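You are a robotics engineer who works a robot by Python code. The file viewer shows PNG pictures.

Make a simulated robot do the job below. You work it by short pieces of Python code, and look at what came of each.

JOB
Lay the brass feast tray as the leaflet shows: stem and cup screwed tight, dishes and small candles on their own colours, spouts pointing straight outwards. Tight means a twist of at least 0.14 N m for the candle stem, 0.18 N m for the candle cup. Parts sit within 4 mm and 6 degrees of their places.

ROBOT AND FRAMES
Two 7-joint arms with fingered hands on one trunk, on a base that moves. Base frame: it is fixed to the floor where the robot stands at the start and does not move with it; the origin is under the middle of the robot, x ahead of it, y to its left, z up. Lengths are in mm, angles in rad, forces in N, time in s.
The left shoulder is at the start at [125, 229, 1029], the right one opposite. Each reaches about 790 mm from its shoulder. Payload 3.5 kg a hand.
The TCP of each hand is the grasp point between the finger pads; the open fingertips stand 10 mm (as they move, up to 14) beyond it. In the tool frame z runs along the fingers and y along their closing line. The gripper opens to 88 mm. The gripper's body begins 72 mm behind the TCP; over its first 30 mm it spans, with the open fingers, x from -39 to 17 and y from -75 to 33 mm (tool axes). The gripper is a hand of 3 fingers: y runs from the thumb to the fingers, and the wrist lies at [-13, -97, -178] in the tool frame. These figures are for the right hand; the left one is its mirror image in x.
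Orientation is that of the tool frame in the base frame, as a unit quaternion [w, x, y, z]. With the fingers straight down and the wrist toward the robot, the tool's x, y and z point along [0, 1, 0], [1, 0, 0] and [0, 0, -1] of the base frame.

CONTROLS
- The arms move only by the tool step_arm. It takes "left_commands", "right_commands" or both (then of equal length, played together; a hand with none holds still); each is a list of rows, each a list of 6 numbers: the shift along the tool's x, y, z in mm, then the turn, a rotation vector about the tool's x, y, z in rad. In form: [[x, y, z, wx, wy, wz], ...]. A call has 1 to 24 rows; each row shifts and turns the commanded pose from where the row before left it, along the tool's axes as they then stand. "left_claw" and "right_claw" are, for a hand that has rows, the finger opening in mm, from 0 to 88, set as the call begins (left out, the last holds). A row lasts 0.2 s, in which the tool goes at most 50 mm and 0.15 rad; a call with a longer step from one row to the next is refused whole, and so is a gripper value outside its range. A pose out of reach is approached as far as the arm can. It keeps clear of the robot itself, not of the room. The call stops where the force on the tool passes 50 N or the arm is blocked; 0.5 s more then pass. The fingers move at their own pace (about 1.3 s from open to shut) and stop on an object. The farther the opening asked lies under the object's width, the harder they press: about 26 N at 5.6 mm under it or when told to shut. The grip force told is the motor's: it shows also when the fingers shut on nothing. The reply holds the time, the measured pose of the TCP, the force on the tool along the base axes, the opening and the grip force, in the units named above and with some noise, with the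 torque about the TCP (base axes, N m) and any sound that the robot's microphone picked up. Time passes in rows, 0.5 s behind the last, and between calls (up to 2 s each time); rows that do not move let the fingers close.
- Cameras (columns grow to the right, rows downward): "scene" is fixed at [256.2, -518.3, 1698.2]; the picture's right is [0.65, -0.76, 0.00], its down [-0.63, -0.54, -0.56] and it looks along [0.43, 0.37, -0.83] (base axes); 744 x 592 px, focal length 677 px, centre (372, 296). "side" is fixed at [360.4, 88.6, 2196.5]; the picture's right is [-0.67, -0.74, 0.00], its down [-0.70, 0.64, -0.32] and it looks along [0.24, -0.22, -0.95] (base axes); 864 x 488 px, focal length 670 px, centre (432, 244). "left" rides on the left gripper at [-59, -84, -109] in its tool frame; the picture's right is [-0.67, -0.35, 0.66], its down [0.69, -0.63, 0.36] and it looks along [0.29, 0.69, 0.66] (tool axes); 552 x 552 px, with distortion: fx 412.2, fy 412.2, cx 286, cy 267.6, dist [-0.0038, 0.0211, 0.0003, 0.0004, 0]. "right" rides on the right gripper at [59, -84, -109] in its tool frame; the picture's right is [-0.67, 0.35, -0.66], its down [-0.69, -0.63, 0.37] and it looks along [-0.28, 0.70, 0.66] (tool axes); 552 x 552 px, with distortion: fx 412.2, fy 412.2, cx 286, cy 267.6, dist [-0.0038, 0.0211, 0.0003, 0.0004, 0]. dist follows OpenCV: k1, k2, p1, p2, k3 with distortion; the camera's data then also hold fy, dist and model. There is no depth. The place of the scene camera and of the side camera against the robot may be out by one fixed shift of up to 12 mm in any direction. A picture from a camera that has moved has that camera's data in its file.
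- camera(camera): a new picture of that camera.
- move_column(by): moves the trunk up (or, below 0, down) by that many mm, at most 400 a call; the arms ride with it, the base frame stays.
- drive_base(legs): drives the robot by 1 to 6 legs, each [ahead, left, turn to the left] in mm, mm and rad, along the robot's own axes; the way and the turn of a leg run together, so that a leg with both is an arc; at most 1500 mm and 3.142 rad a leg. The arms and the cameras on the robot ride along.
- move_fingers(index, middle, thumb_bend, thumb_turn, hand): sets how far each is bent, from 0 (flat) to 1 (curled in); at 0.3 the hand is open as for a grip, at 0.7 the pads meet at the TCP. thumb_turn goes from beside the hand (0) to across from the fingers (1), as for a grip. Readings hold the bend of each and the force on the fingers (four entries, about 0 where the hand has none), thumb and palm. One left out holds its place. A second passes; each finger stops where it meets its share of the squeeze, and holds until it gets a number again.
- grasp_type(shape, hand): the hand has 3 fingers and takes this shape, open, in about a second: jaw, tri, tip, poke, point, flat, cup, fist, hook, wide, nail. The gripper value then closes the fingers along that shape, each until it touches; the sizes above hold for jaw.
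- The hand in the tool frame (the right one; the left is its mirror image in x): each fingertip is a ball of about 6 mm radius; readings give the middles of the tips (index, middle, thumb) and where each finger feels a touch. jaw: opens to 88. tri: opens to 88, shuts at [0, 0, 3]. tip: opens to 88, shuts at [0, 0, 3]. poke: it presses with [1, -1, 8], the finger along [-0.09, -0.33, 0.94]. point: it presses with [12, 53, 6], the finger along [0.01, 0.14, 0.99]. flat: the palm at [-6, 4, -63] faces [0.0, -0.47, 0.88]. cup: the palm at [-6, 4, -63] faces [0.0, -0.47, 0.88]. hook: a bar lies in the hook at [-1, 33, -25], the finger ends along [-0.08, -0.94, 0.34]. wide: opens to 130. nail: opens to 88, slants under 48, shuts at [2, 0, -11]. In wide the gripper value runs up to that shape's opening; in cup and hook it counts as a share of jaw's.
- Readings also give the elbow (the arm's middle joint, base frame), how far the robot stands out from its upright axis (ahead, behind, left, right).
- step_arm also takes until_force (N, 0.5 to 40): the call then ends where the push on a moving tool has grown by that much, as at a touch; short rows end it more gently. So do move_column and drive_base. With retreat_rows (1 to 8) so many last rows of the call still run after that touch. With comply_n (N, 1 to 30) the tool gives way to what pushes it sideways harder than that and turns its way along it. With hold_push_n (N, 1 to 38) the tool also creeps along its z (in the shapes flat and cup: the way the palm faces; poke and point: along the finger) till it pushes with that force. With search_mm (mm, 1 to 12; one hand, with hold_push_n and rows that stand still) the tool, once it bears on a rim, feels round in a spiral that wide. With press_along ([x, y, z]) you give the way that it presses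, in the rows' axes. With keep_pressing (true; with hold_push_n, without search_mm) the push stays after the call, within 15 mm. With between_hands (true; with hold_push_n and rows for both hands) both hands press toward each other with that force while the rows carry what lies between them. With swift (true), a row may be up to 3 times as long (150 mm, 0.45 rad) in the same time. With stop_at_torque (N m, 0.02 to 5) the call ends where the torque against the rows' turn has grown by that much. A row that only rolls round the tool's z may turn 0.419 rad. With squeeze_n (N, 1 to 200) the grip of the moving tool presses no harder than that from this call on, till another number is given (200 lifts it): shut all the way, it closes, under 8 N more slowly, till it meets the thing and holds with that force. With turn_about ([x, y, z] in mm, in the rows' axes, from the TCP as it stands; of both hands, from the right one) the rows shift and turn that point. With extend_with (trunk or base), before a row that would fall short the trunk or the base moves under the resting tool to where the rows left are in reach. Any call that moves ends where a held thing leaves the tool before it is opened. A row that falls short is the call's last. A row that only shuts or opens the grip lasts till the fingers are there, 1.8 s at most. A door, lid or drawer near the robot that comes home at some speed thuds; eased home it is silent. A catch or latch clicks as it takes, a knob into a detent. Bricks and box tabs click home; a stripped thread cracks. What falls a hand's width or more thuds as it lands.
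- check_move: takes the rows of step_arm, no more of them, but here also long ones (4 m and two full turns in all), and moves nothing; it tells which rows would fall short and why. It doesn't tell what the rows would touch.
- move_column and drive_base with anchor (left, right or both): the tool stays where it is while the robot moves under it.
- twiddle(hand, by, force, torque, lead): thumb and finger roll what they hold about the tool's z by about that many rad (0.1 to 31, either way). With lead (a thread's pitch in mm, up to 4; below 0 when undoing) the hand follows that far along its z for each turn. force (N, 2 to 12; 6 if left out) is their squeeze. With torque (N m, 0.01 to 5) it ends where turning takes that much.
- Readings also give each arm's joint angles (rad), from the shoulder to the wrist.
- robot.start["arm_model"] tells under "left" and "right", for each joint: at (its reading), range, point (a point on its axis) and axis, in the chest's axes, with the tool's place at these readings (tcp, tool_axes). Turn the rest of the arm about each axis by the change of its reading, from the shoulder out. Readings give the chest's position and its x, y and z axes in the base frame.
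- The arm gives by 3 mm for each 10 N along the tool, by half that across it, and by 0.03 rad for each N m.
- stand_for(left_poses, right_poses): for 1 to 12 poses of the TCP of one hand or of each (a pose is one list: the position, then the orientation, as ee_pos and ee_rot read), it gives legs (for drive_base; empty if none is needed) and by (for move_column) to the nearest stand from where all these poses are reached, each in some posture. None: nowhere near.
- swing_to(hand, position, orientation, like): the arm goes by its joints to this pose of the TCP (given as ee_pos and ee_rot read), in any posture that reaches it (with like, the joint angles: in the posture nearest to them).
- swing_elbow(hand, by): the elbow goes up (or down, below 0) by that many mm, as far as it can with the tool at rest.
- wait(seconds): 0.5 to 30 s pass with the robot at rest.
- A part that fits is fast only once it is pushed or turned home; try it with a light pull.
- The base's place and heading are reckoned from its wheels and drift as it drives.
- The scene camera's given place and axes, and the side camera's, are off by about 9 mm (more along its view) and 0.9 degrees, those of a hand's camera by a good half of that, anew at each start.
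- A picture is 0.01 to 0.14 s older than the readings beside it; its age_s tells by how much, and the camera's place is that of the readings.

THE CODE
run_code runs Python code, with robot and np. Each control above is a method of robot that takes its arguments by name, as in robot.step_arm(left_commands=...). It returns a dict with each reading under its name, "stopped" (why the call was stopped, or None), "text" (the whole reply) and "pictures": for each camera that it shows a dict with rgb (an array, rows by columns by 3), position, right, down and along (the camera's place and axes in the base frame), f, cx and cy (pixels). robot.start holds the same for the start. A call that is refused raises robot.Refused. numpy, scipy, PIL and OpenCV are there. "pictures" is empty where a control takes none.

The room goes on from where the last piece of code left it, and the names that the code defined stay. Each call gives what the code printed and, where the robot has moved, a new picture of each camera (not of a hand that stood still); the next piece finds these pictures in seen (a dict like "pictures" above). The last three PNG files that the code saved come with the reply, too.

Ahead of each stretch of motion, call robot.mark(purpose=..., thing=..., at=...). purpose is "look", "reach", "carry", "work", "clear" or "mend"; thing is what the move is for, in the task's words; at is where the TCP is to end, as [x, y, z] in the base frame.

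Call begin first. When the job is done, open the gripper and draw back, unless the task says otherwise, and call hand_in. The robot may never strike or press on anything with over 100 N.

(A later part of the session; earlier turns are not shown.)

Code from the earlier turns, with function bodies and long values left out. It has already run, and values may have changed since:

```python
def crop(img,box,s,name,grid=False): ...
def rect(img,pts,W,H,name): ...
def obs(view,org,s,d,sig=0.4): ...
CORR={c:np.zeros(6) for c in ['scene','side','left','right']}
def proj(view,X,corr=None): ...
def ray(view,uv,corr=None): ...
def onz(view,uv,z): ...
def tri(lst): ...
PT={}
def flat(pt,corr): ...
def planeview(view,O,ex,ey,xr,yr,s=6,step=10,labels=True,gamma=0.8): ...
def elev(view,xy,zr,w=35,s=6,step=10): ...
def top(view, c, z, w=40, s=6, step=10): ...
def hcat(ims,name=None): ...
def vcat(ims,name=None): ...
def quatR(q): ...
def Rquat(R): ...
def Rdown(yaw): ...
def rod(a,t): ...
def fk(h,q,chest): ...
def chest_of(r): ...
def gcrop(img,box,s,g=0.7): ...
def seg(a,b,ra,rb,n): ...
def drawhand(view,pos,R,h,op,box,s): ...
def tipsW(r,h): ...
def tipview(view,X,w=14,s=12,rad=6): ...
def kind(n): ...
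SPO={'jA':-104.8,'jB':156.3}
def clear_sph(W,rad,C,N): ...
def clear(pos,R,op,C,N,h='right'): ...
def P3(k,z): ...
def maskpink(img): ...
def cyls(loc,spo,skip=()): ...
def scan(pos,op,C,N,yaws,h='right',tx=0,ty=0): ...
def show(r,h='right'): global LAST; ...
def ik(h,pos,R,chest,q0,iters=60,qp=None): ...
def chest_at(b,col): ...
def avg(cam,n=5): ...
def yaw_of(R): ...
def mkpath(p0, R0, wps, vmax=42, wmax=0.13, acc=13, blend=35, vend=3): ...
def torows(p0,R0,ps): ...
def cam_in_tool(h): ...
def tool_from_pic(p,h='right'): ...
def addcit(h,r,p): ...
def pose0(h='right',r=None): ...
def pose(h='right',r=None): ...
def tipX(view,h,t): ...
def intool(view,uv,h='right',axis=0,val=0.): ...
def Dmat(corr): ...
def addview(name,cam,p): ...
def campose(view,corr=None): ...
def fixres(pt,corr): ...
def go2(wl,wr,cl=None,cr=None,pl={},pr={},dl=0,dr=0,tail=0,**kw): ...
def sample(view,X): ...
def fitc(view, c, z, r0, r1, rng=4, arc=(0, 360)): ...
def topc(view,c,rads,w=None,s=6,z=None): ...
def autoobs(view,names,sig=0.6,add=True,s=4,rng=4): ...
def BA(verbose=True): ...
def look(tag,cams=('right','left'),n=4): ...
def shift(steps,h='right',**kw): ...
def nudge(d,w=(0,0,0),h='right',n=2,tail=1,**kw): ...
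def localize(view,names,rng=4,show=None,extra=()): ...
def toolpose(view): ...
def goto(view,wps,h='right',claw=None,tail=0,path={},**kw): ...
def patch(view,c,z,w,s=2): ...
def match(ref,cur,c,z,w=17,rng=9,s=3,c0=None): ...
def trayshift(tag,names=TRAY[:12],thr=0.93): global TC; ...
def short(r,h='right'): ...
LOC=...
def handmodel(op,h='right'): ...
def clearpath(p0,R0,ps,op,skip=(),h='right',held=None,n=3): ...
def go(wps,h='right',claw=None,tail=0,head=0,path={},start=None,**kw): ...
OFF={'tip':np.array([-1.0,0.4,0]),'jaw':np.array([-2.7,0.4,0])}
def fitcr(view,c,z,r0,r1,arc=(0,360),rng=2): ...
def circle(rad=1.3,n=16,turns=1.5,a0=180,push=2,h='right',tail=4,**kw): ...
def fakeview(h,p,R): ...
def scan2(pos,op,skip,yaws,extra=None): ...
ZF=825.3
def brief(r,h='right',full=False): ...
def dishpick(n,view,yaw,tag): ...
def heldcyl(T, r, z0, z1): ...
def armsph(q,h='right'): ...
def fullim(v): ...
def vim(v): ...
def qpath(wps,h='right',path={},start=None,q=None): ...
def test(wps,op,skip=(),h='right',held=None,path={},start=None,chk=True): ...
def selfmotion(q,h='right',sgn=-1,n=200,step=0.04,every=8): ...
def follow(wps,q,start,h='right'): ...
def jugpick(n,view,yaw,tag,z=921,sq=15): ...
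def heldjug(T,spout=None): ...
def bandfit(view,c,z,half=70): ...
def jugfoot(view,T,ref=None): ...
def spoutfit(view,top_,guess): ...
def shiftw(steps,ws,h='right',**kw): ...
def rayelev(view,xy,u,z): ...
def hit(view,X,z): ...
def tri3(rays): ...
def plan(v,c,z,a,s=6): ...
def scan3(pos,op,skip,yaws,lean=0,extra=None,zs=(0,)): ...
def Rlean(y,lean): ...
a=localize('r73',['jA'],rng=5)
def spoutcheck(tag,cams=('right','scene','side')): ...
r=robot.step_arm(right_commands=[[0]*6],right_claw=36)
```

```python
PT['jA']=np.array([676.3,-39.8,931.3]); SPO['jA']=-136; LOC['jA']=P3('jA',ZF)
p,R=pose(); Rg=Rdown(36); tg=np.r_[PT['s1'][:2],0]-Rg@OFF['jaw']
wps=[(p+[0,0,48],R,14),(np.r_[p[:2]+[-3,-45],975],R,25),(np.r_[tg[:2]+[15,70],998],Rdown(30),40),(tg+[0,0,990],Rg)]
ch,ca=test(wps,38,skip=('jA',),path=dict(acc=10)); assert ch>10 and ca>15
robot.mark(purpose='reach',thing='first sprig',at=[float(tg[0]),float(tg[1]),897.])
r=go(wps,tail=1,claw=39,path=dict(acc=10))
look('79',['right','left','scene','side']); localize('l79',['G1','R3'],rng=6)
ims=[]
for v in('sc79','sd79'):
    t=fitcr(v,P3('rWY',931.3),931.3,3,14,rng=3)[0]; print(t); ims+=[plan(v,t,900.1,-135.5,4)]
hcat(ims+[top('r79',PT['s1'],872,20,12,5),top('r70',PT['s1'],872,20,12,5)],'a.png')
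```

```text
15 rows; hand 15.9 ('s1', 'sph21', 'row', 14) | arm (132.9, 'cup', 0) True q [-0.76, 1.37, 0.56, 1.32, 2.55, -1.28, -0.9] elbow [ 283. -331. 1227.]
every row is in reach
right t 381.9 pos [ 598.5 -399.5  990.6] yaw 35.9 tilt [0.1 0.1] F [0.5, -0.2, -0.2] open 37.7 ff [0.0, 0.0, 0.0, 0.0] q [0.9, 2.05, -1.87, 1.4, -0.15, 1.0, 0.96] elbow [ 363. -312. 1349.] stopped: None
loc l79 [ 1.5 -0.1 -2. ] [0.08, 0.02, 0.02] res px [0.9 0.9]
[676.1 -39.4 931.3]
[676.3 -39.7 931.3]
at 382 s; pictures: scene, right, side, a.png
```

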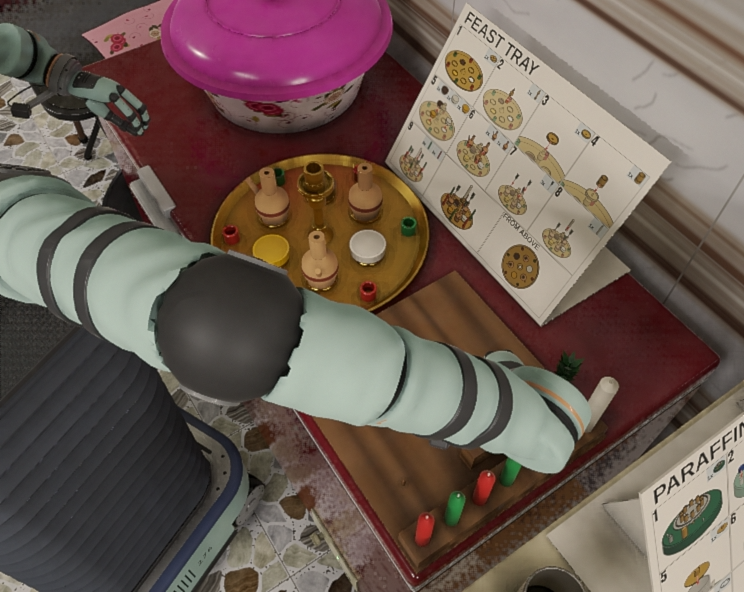

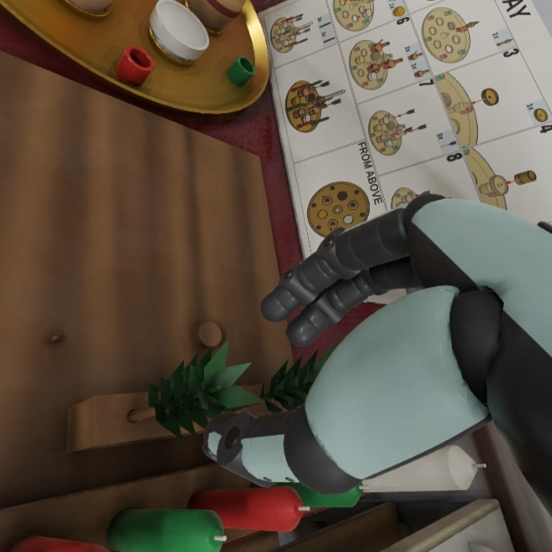

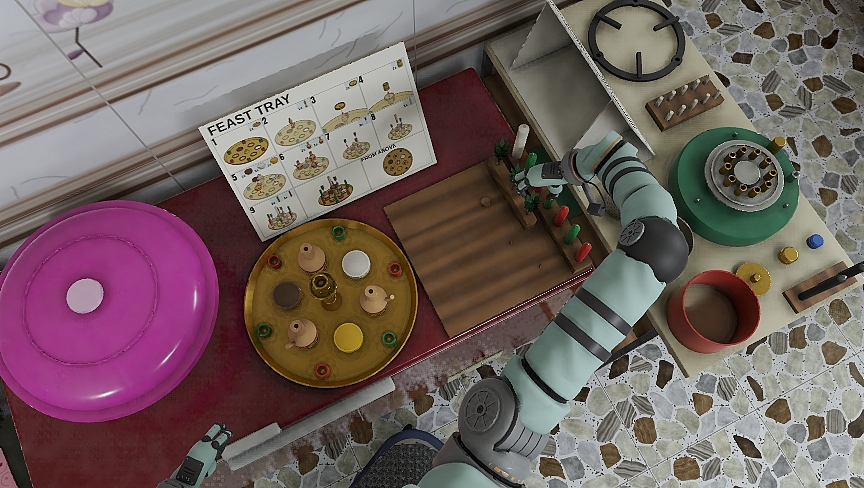

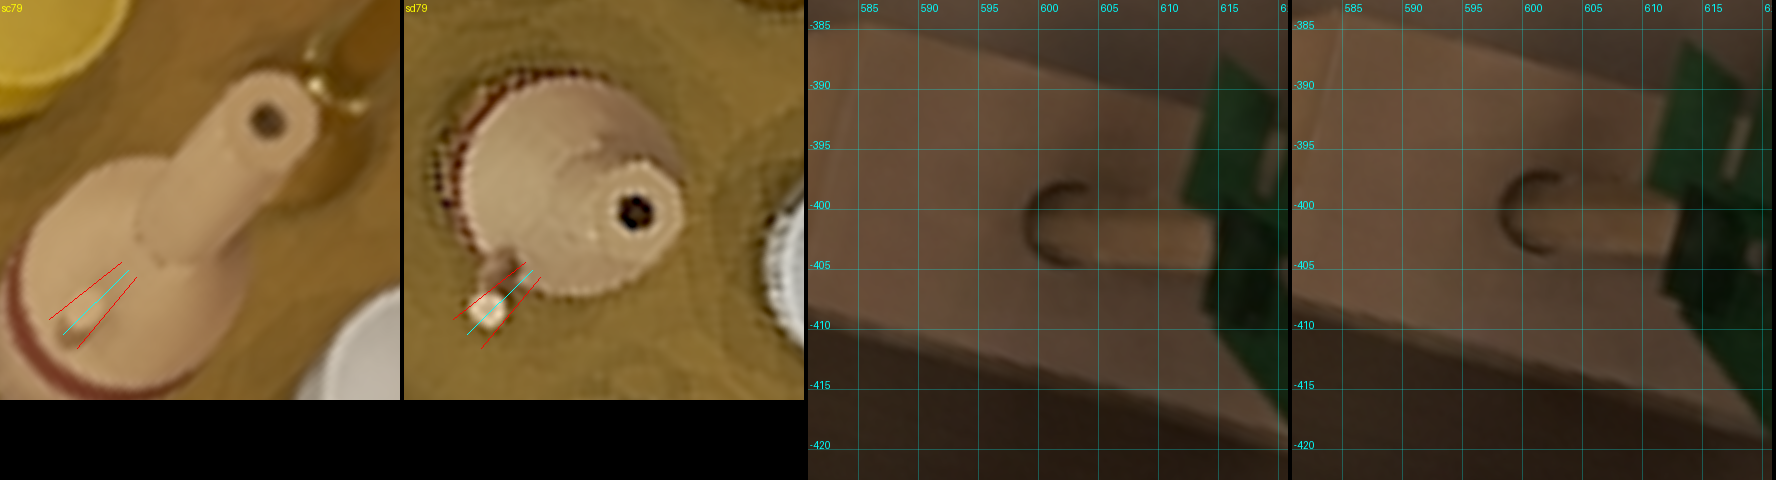

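```python
PT['jP']=np.array([828.3,0.8,931.3]); PT['jB']=np.array([718.9,111.1,931.3])
def setoff(view,seen_,true_):
    CORR['v_'+view]=np.r_[np.asarray(true_)[:2]-np.asarray(seen_)[:2],0,0,0,0]
setoff('r79',[602.4,-401.6],PT['s1']); p,R=toolpose('r79'); print(p)
Rg=Rdown(36); tg=np.r_[PT['s1'][:2],0]-Rg@OFF['jaw']
R2_=Rdown(45); t2=np.r_[PT['jP'][:2],0]-R2_@OFF['jaw']
wall=[(tg+[0,0,897],Rg,1),(tg+[0,0,960],Rg,15),(tg+[20,60,1010],Rg,30),(t2+[-5,-60,1020],R2_,30),(t2+[0,0,1010],R2_,5),(t2+[0,0,957],R2_)]
test(wall,38,skip=('s1','jP'),start=(p,R)); qpath(wall,start=(p,R))
```

```text
[ 596.9 -400.4  990.6]
21 rows; hand 11.4 ('c3', 'sph25', 'row', 3) | arm (81.9, 'c3', 3) True q [1.19, 1.28, -1.45, 1.59, -1.66, 0.61, 2.91] elbow [ 553. -232. 1246.]
every row is in reach
0 [ 597. -400.  983.] 36 [0.89, 2.02, -1.89, 1.37, -0.13, 1.0, 0.95] True [ 366. -311. 1341.]
1 [ 598. -401.  963.] 36 [0.89, 1.97, -1.93, 1.35, -0.06, 0.98, 0.88] True [ 377. -313. 1331.]
2 [ 598. -401.  931.] 36 [0.86, 1.88, -1.99, 1.3, 0.07, 0.97, 0.78] True [ 395. -314. 1312.]
3 [ 599. -401.  904.] 36 [0.81, 1.8, -2.01, 1.24, 0.18, 0.97, 0.69] True [ 409. -314. 1293.]
4 [ 599. -401.  944.] 36 [0.9, 1.92, -1.99, 1.31, 0.02, 0.97, 0.82] True [ 388. -314. 1320.]
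5 [ 606. -382.  976.] 36 [0.97, 2.03, -1.92, 1.44, -0.15, 0.91, 1.01] True [ 365. -311. 1341.]
6 [ 616. -351. 1000.] 36 [0.99, 2.1, -1.82, 1.59, -0.3, 0.82, 1.22] True [ 348. -308. 1355.]
7 [ 635. -318. 1011.] 37 [0.98, 2.11, -1.71, 1.68, -0.4, 0.75, 1.4] True [ 348. -307. 1358.]
8 [ 659. -286. 1012.] 38 [0.96, 2.07, -1.62, 1.74, -0.5, 0.68, 1.58] True [ 359. -307. 1354.]
9 [ 682. -253. 1013.] 39 [0.95, 2.02, -1.52, 1.78, -0.64, 0.63, 1.77] True [ 374. -308. 1348.]
10 [ 705. -221. 1014.] 40 [0.95, 1.95, -1.44, 1.8, -0.81, 0.6, 1.98] True [ 391. -308. 1337.]
11 [ 728. -188. 1015.] 41 [0.98, 1.87, -1.39, 1.8, -0.99, 0.61, 2.19] True [ 412. -307. 1325.]
12 [ 752. -156. 1017.] 42 [1.03, 1.78, -1.37, 1.78, -1.16, 0.64, 2.36] True [ 436. -302. 1312.]
13 [ 775. -123. 1018.] 43 [1.09, 1.68, -1.36, 1.75, -1.29, 0.67, 2.48] True [ 462. -293. 1300.]
14 [ 798.  -90. 1019.] 44 [1.15, 1.58, -1.37, 1.7, -1.39, 0.71, 2.57] True [ 490. -280. 1289.]
15 [ 818.  -56. 1018.] 45 [1.21, 1.47, -1.38, 1.65, -1.47, 0.74, 2.65] True [ 516. -263. 1280.]
16 [ 825.  -17. 1013.] 45 [1.26, 1.39, -1.41, 1.65, -1.58, 0.72, 2.8] True [ 537. -247. 1275.]
17 [826.   2. 995.] 45 [1.25, 1.33, -1.44, 1.64, -1.65, 0.69, 2.89] True [ 548. -237. 1266.]
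18 [826.   2. 973.] 45 [1.22, 1.3, -1.45, 1.61, -1.66, 0.64, 2.9] True [ 551. -234. 1254.]
19 [826.   2. 960.] 45 [1.19, 1.28, -1.45, 1.6, -1.66, 0.61, 2.91] True [ 553. -232. 1248.]
20 [826.   2. 957.] 45 [1.19, 1.28, -1.45, 1.59, -1.66, 0.61, 2.91] True [ 553. -232. 1246.]
at 382 s; pictures: scene, side
```

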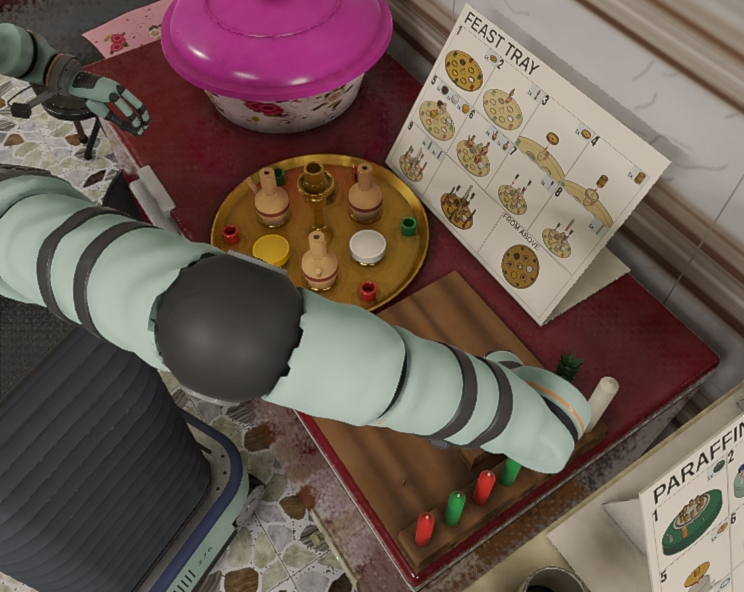

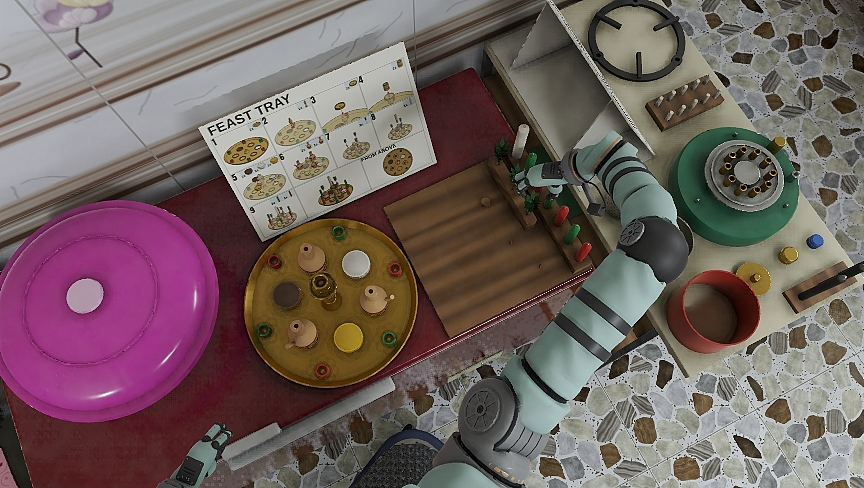

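```python
r=go([(tg+[0,0,975],Rg,6),(tg+[0,0,922],None)],start=(p,R),path=dict(vmax=12,acc=6,vend=3))
print(r['right_finger forces'])
look('80',['right']); p,R=toolpose('r80')
hcat([vim('r80'),top('r80',PT['s1'],872,20,12,5),elev('r80',PT['s1'],(860,980),w=30,s=5)],'a.png')
```

```text
right t 383.8 pos [ 599.3 -398.7  920.2] yaw 36.0 tilt [0.  0.2] F [-0.1, 1.3, -0.3] open 37.7 ff [0.1, 0.0, 0.0, 0.0] q [0.81, 1.87, -1.96, 1.3, 0.12, 0.96, 0.74] elbow [ 401. -314. 1308.] stopped: None
[0.1, 0.0, 0.1, 0.0, 0.0, 0.0]
at 384 s; pictures: scene, right, side, a.png
```

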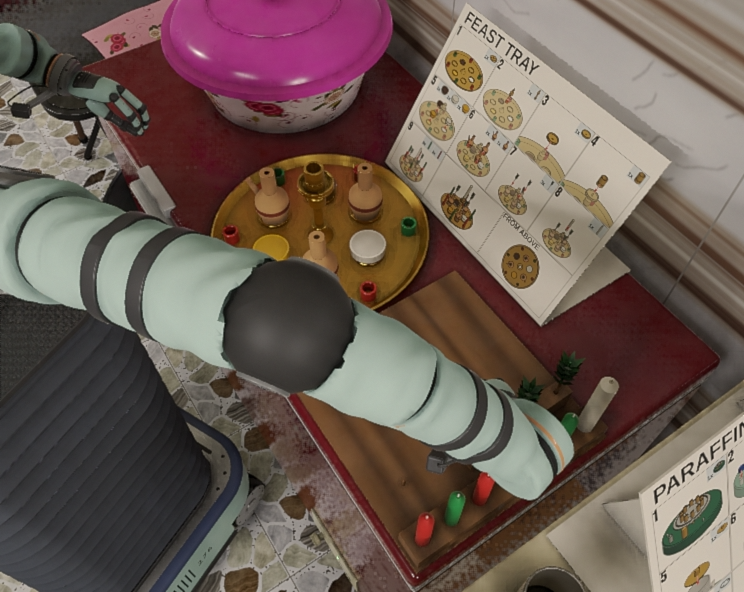

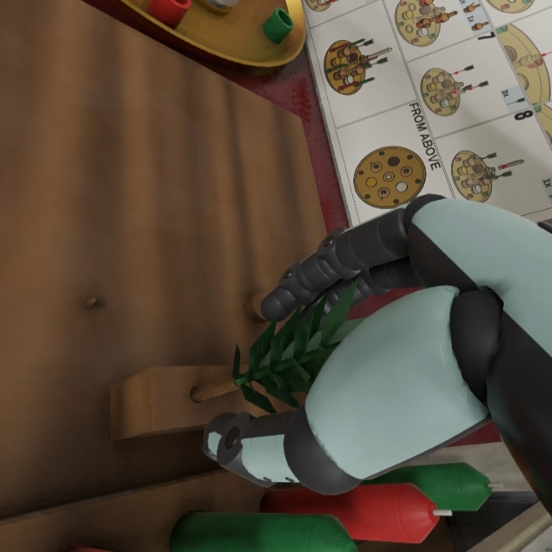

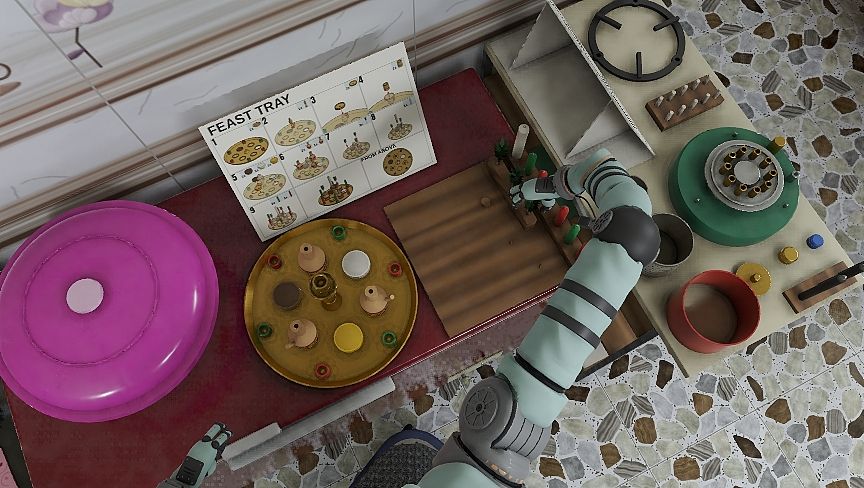

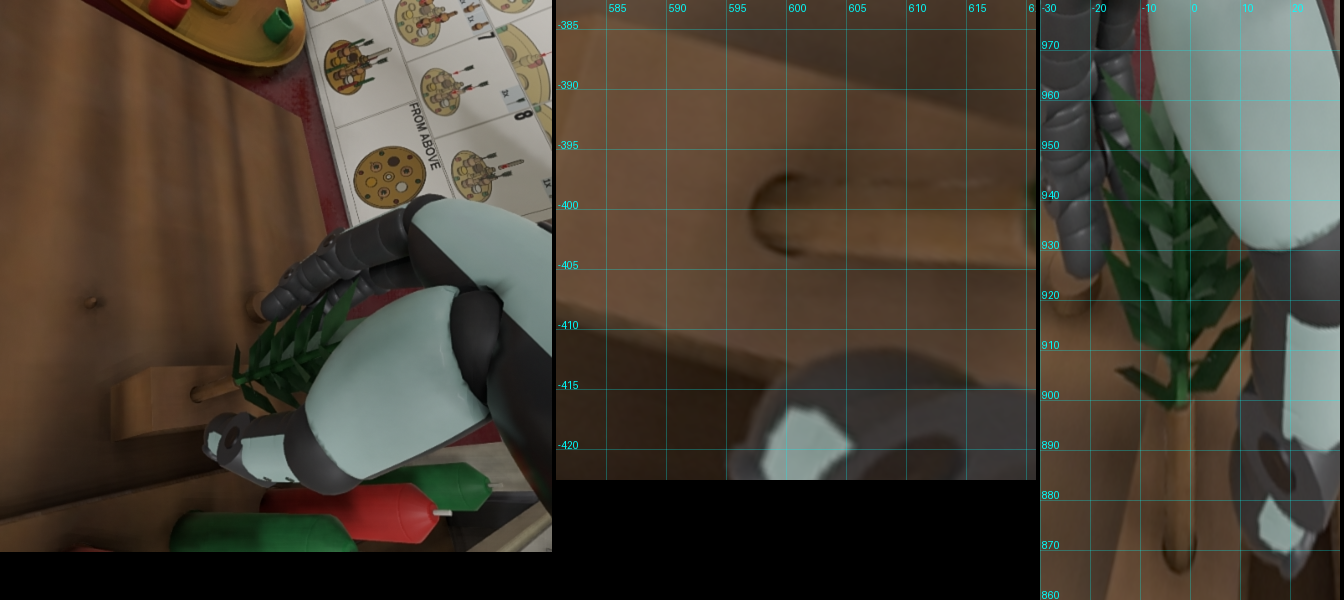

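```python
r=shift([[0,0,-5]]*3+[[0,0,-4],[0,0,-2.5],[0,0,-1.5]],until_force=2); print(r['right_finger forces'])
look('81',['right']); p,R=toolpose('r81')
hcat([vim('r81'),top('r81',PT['s1'],872,20,12,5),elev('r81',PT['s1'],(860,980),w=30,s=5)],'a.png')
```

```text
right t 385.5 pos [ 601.4 -399.1  899.7] yaw 35.9 tilt [0.1 0. ] F [0.0, 0.4, 1.7] open 37.7 ff [0.0, 0.1, 0.3, 1.5] q [0.77, 1.8, -1.97, 1.25, 0.2, 0.96, 0.68] elbow [ 412. -314. 1292.] stopped: None
   > right_touch: [-, -, [5.2, -14.7, -64.1]]
[0.0, 0.1, 0.1, 0.0, 0.3, 1.5]
at 386 s; pictures: scene, right, side, a.png
```

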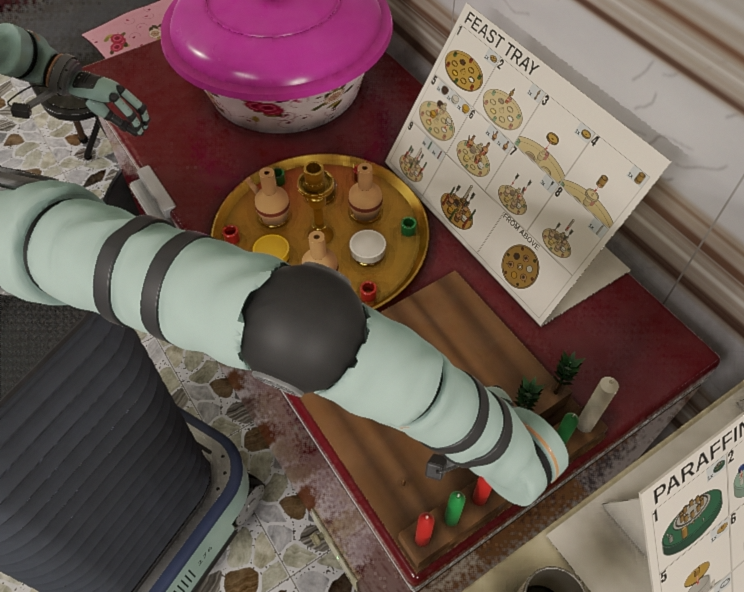

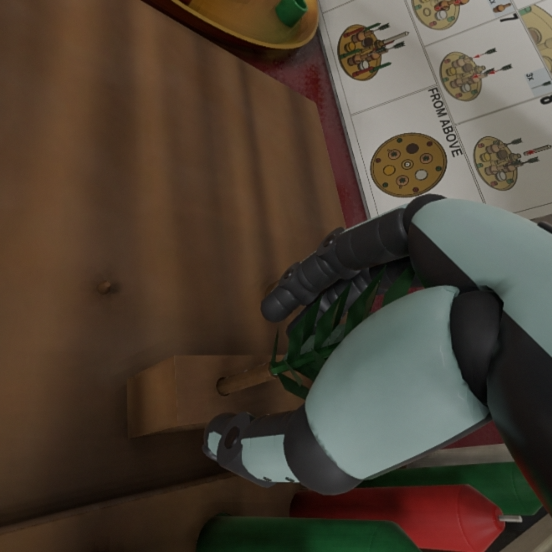

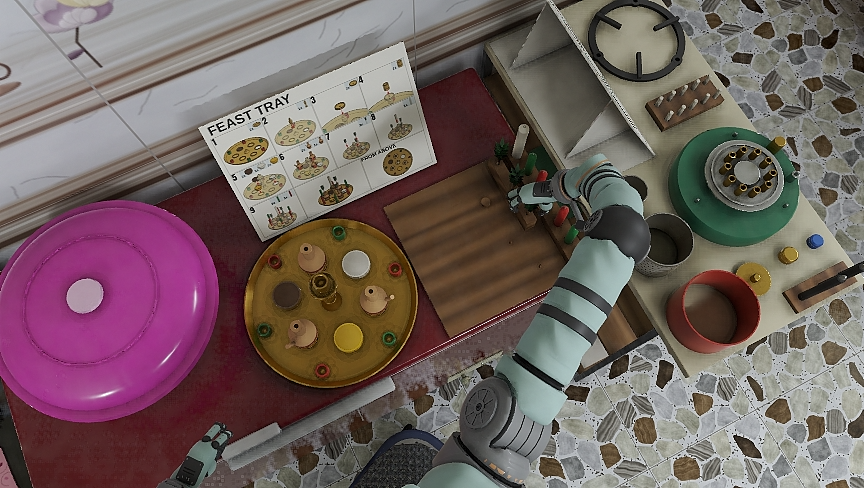

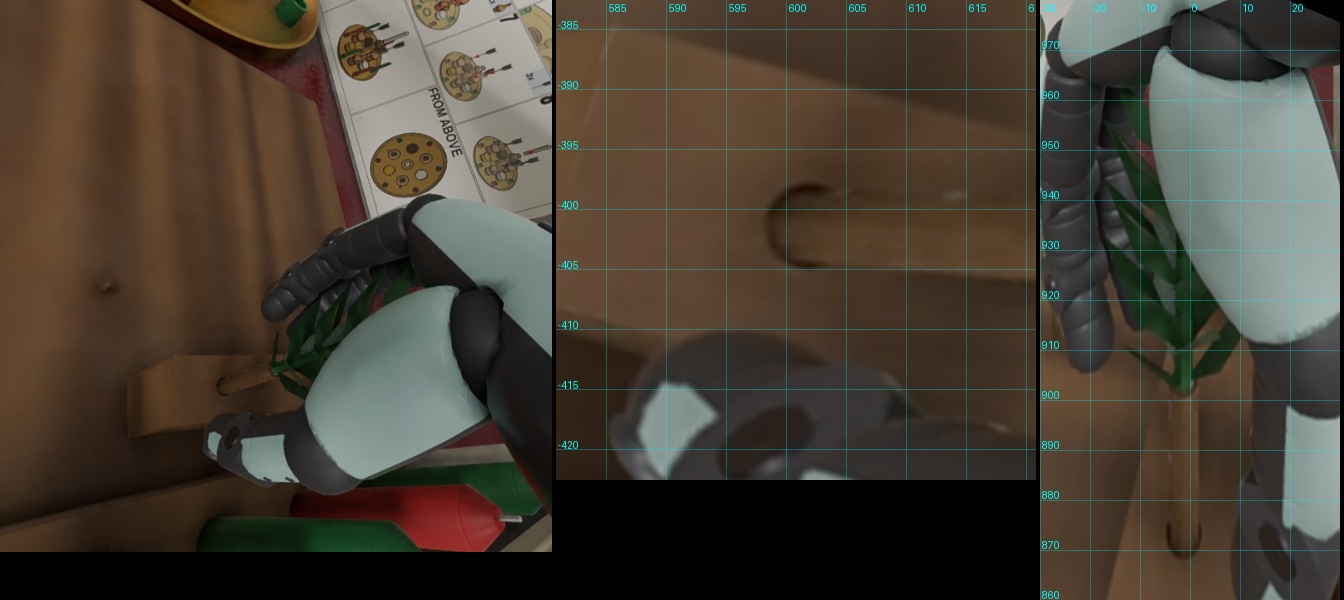

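```python
robot.mark(purpose='reach',thing='first sprig',at=[601.,-399.,900.])
r=robot.step_arm(right_commands=[[0,0,-1.5,0,0,0]]+[[0]*6]*6,right_claw=0,squeeze_n=4); brief(r); print(r['right_finger forces'],r['right_fingertips'])
look('82',['right']); p,R=toolpose('r82')
hcat([vim('r82'),top('r82',PT['s1'],872,20,12,5),elev('r82',PT['s1'],(860,980),w=30,s=5)],'a.png')
```

```text
right t 388.2 pos [ 601.2 -399.8  899.3] yaw 35.8 tilt [ 0.1 -0. ] F [0.07, 0.16, -0.05] open 1.7 ff [4.0, 0.2, 6.1, 2.1] q [0.77, 1.8, -1.97, 1.26, 0.2, 0.96, 0.68] elbow [ 410. -315. 1296.] stopped: None
   > right_touch: [[4.6, 10.8, -22.8], -, [0.0, -13.8, -22.9]]
[4.0, 0.2, 0.1, 0.0, 6.1, 2.1] [[5.0, 5.4, 3.8], [-10.8, 5.3, 1.7], [-0.5, -9.6, 2.6]]
at 388 s; pictures: scene, right, side, a.png
```

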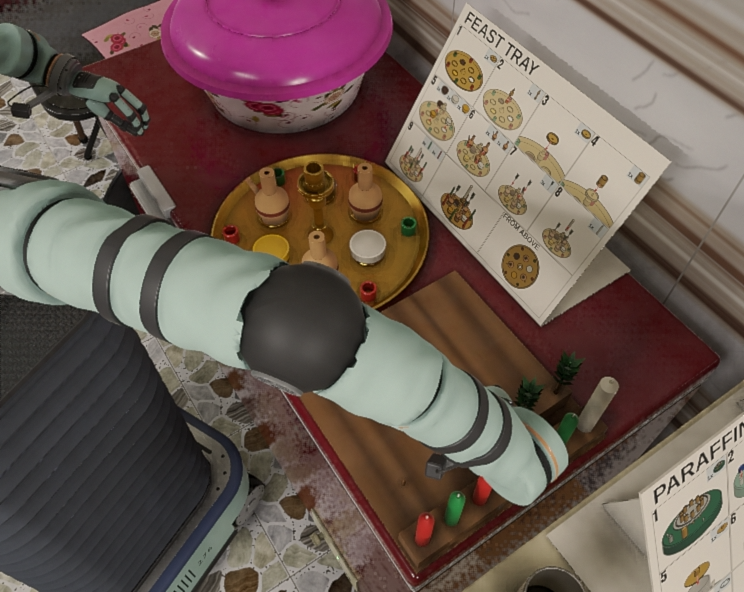

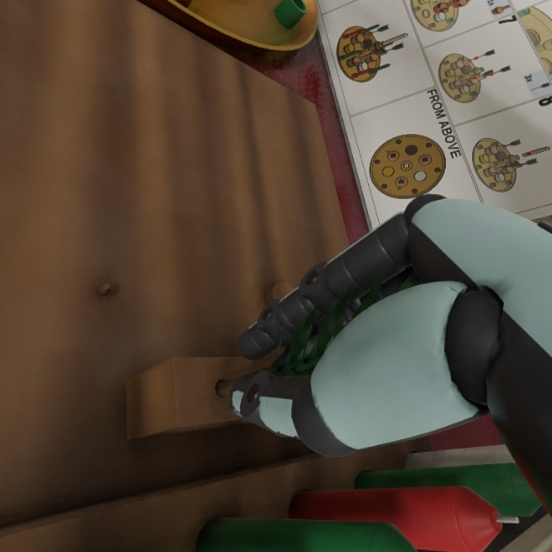

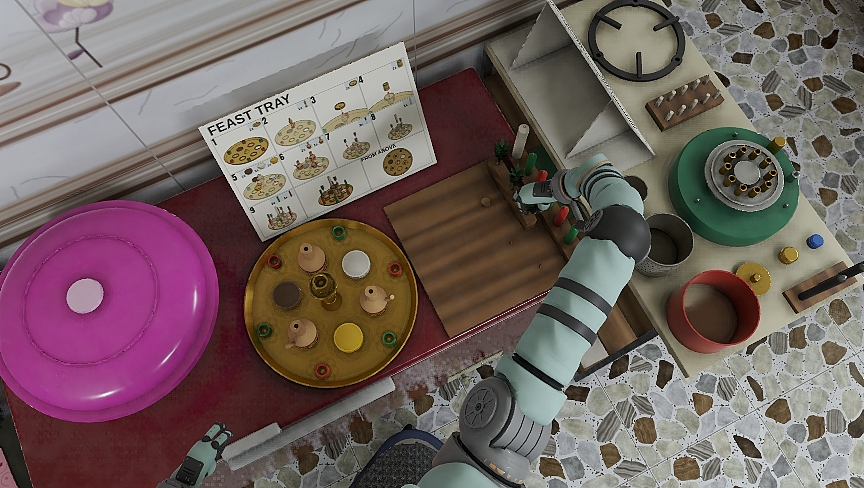

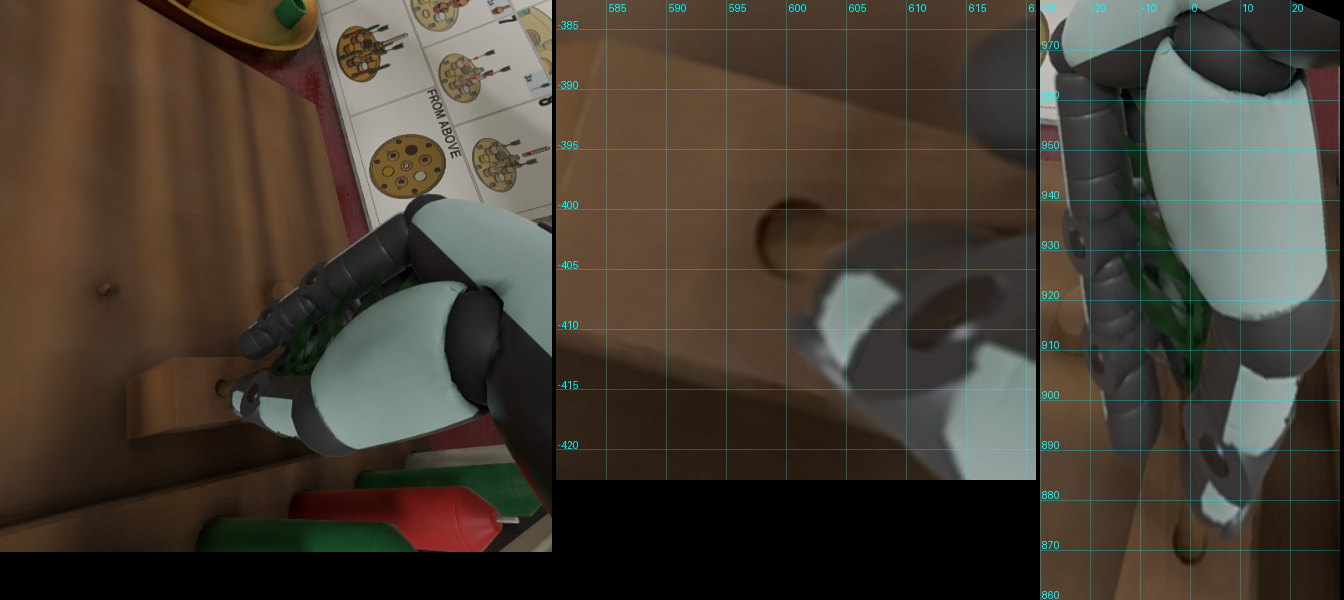

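```python
robot.mark(purpose='carry',thing='first sprig',at=[826.,2.,957.])
r=shift([[0,0,3]]+[[0,0,5]]*10,until_force=4); print(r['right_finger forces'],r['right_fingertips'])
look('83',['right','scene','left']); p,R=toolpose('r83')
hcat([vim('r83'),elev('r83',PT['s1'],(860,980),w=30,s=5),elev('sc83',PT['s1'],(860,980),w=30,s=5)],'a.png')
```

```text
right t 390.8 pos [ 600.3 -399.3  951.2] yaw 35.8 tilt [ 0. -0.] F [0.2, 0.4, 0.3] open 0.3 ff [3.0, 0.8, 4.4, 1.5] q [0.83, 1.95, -1.91, 1.35, -0.0, 0.96, 0.84] elbow [ 385. -312. 1329.] stopped: None
   > right_touch: [[4.8, 14.5, -22.3], [-5.6, 3.4, 2.8], [-0.8, -12.7, -22.0]]
[3.0, 0.8, 0.1, 0.1, 4.4, 1.5] [[5.2, 6.1, 2.5], [-10.3, 5.7, 3.5], [-0.1, -7.1, 3.0]]
at 391 s; pictures: scene, right, side, a.png
```

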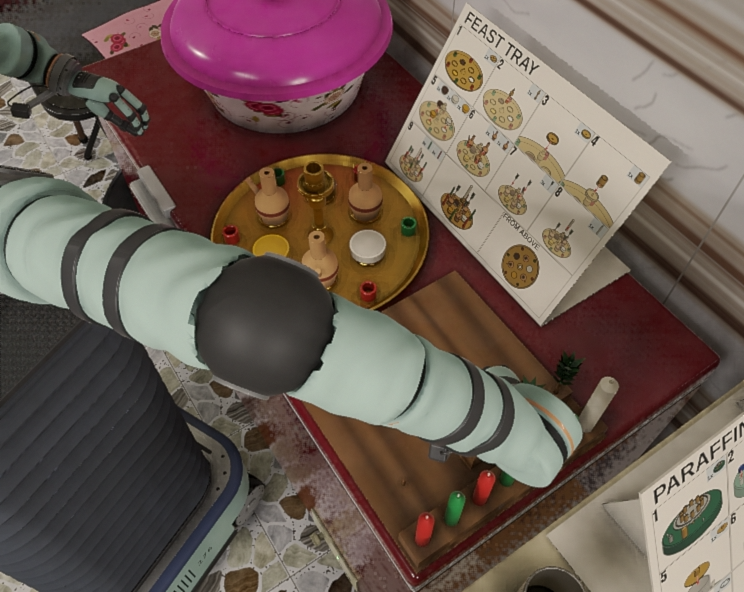

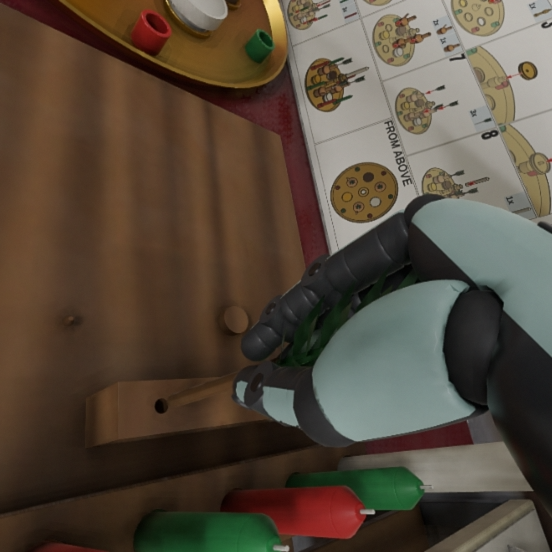

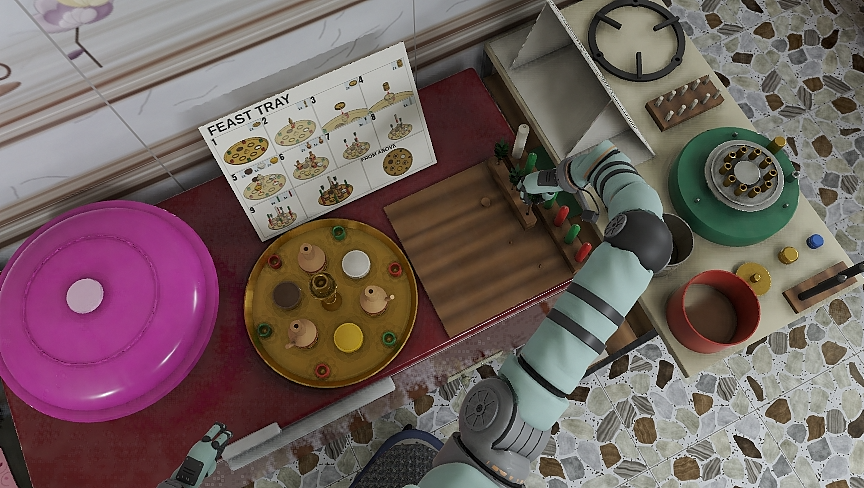

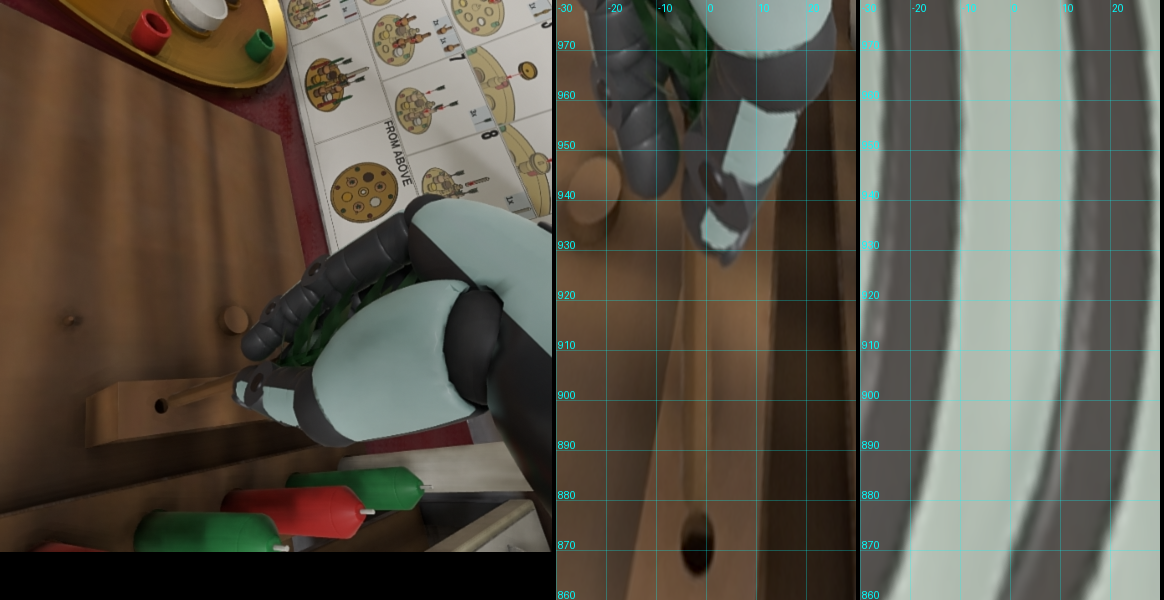

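```python
ST_=np.array([-2.3,0.3,0]); HS=np.array([[-2.3,0.3,z_,4] for z_ in range(10,76,8)])
p,R=pose(); Rg=Rdown(55); tg=np.r_[PT['jP'][:2],0]-Rg@ST_
wps=[(p+[3,8,30],R,18),(p+[25,75,62],Rdown(39),30),(tg+[-12,-55,1024],Rg,30),(tg+[0,0,1016],Rg)]
ch,ca=test(wps[:-1]+[(tg+[0,0,1016],Rg,3),(tg+[0,0,957],Rg)],2,skip=('s1','jP'),held=HS,path=dict(vmax=36,acc=10)); assert ch>8 and ca>15
ch,ca=test(wps,2,skip=('s1',),held=HS,path=dict(vmax=36,acc=10)); assert ch>5 and ca>15
r=go(wps,tail=2,path=dict(vmax=36,acc=10)); print(r['right_finger forces'])
look('84',['right','left','scene']); localize('l84',['G1','R3'],rng=6); a=localize('r84',['jP'],rng=6); p,R=toolpose('r84'); print(p)
hcat([a,elev('r84',PT['jP'],(915,1025),w=20,s=6,step=5),elev('l84',PT['jP'],(915,1025),w=20,s=6,step=5),elev('sc84',PT['jP'],(915,1025),w=20,s=6,step=5)],'a.png')
```

```text
20 rows; hand 3.3 ('srack', 'held', 'row', 0) | arm (119.1, 'cup', 19) True q [1.13, 1.25, -1.36, 1.51, -1.46, 0.71, 2.49] elbow [ 554. -230. 1234.]
every row is in reach
Traceback (most recent call last):
  File "code145", line 4, in <module>
    ch,ca=test(wps[:-1]+[(tg+[0,0,1016],Rg,3),(tg+[0,0,957],Rg)],2,skip=('s1','jP'),held=HS,path=dict(vmax=36,acc=10)); assert ch>8 and ca>15
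                                                                                                                               ^^^^^^^^^^^^^^
AssertionError
at 391 s; pictures: scene, side
```

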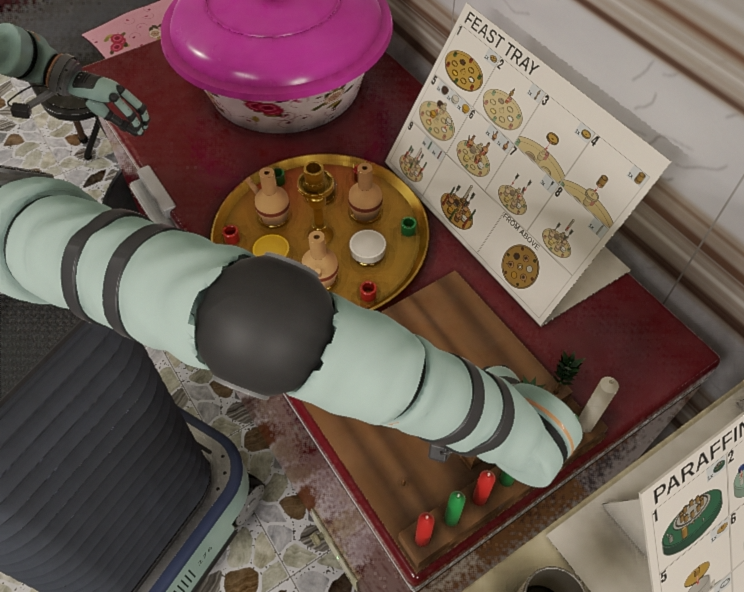

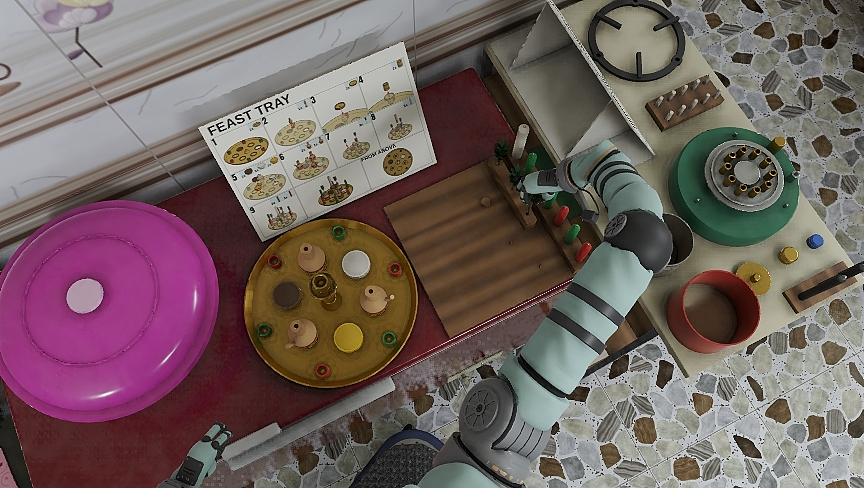

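```python
ch,ca=test(wps,2,skip=('s1',),held=HS,path=dict(vmax=36,acc=10)); assert ch>2 and ca>15
r=go(wps,tail=2,path=dict(vmax=36,acc=10)); print(r['right_finger forces'])
look('84',['right','left','scene']); localize('l84',['G1','R3'],rng=6); a=localize('r84',['jP'],rng=6); p,R=toolpose('r84'); print(p)
hcat([a,elev('r84',PT['jP'],(915,1025),w=20,s=6,step=5),elev('l84',PT['jP'],(915,1025),w=20,s=6,step=5),elev('sc84',PT['jP'],(915,1025),w=20,s=6,step=5)],'a.png')
```

```text
18 rows; hand 3.3 ('srack', 'held', 'row', 0) | arm (134.7, 'c3', 0) True q [1.23, 1.32, -1.34, 1.58, -1.46, 0.82, 2.51] elbow [ 548. -237. 1264.]
every row is in reach
right t 395.1 pos [ 825.8    2.2 1015.8] yaw 55.0 tilt [ 0.1 -0.3] F [0.11, 0.09, 0.09] open 2.8 ff [2.4, 1.2, 3.1, 1.9] q [1.26, 1.35, -1.4, 1.61, -1.45, 0.78, 2.53] elbow [ 546. -239. 1275.] stopped: None
   > right_touch: [[5.2, 13.1, -23.6], [-5.5, 3.1, 2.4], [0.0, -12.2, -24.1]]
[2.4, 1.2, 0.0, 0.0, 3.1, 1.9]
loc l84 [ 0.8 -1.1 -0.1] [-0.02, -0.01, -0.02] res px [0.7 0.5]
loc r84 [ 0.2 -0.3  0. ] [-0.01, -0.01, -0.01] res px [0.]
[ 826.     1.8 1015.8]
at 395 s; pictures: scene, right, side, a.png
```

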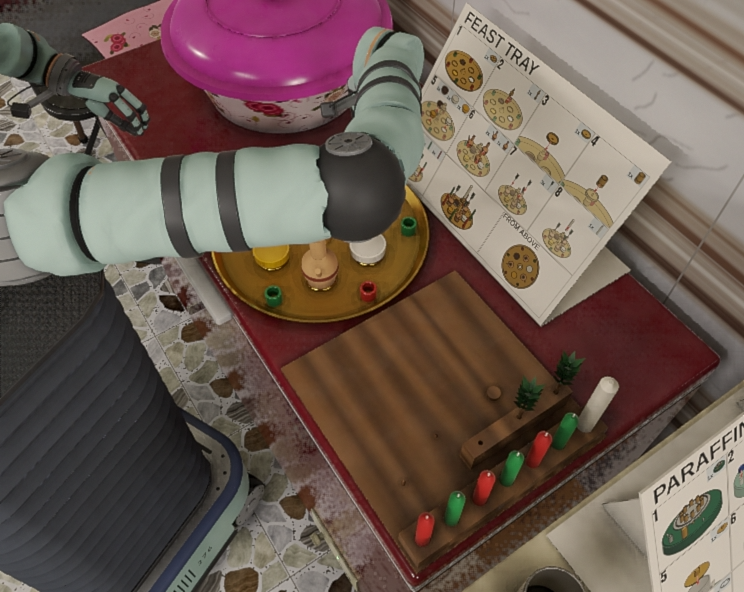

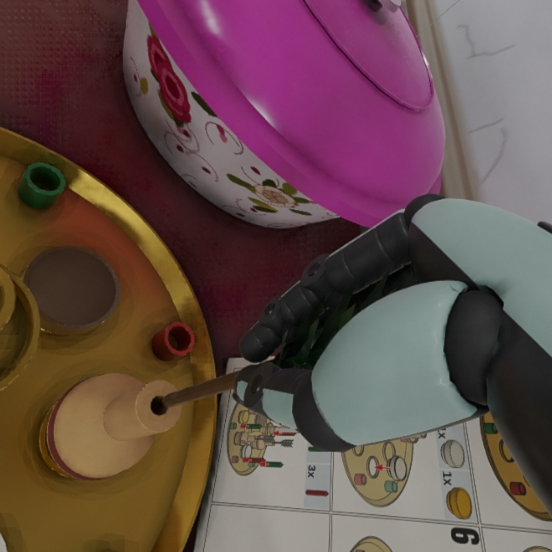

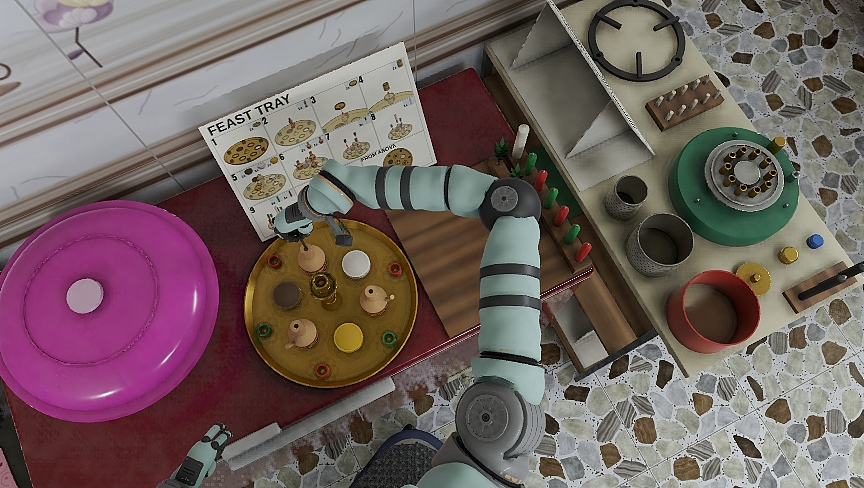

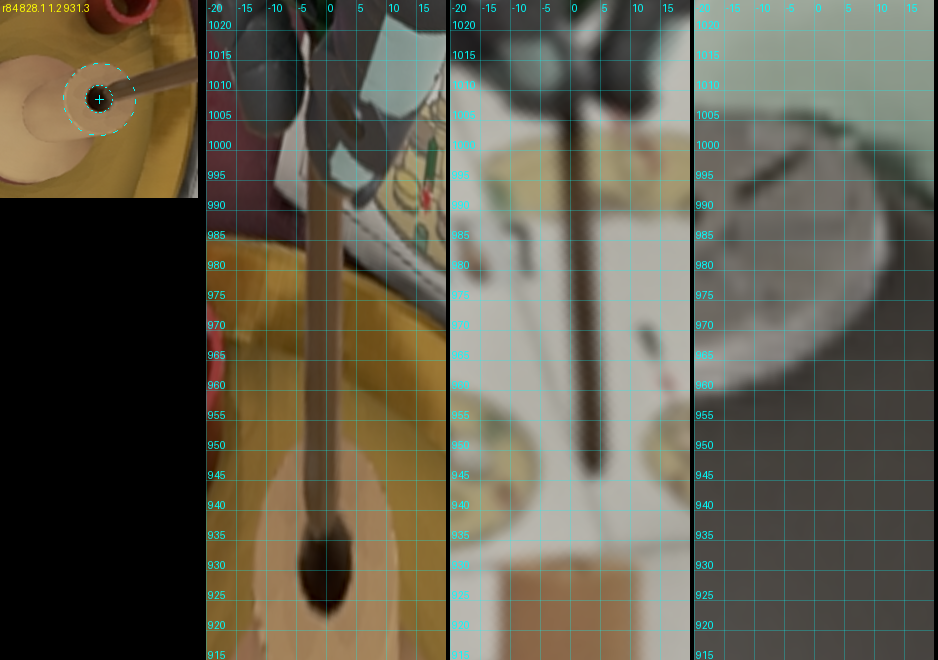

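```python
def lateral(view,xy):
    p_,_=campose(view); d=np.array([xy[0]-p_[0],xy[1]-p_[1]]); d/=np.linalg.norm(d); return np.array([d[1],-d[0]])
def solve2(v1,u1,v2,u2,xy): return np.linalg.solve(np.array([lateral(v1,xy),lateral(v2,xy)]),[u1,u2])
tipd=solve2('l84',4.0,'r84',-0.6,PT['jP']); topd=solve2('l84',0.4,'r84',-0.1,PT['jP']); sl=(tipd-topd)/59.5; at=topd-sl*10.8; print(tipd,topd,sl,at)
w=np.array([-sl[1],sl[0],0])
r=nudge([-at[0],-at[1],-8],w,n=3,tail=2)
look('85',['right','left']); localize('l85',['G1','R3'],rng=6); a=localize('r85',['jP'],rng=6); p,R=toolpose('r85'); print(p)
hcat([a,elev('r85',PT['jP'],(915,1015),w=20,s=7,step=5),elev('l85',PT['jP'],(915,1015),w=20,s=7,step=5)],'a.png')
```

```text
[-4.4 -0.7] [-0.5 -0. ] [-0.1 -0. ] [0.3 0.1]
right t 396.3 pos [ 825.7    1.2 1007.8] yaw 54.9 tilt [3.5 0.7] F [0.04, 0.09, 0.2] open 2.8 ff [2.3, 1.0, 3.1, 1.9] q [1.23, 1.36, -1.39, 1.65, -1.47, 0.68, 2.57] elbow [ 545. -243. 1268.] stopped: None
   > right_touch: [[4.7, 13.5, -23.4], [-4.9, 3.3, 2.3], [-0.2, -11.6, -24.0]]
loc l85 [ 0.8 -1.  -0.2] [-0.01, -0.01, -0.01] res px [0.7 0.5]
loc r85 [0.4 0.1 0.2] [0.0, -0.02, -0.0] res px [0.1]
[ 826.1    1.3 1008. ]
at 396 s; pictures: scene, right, side, a.png
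```

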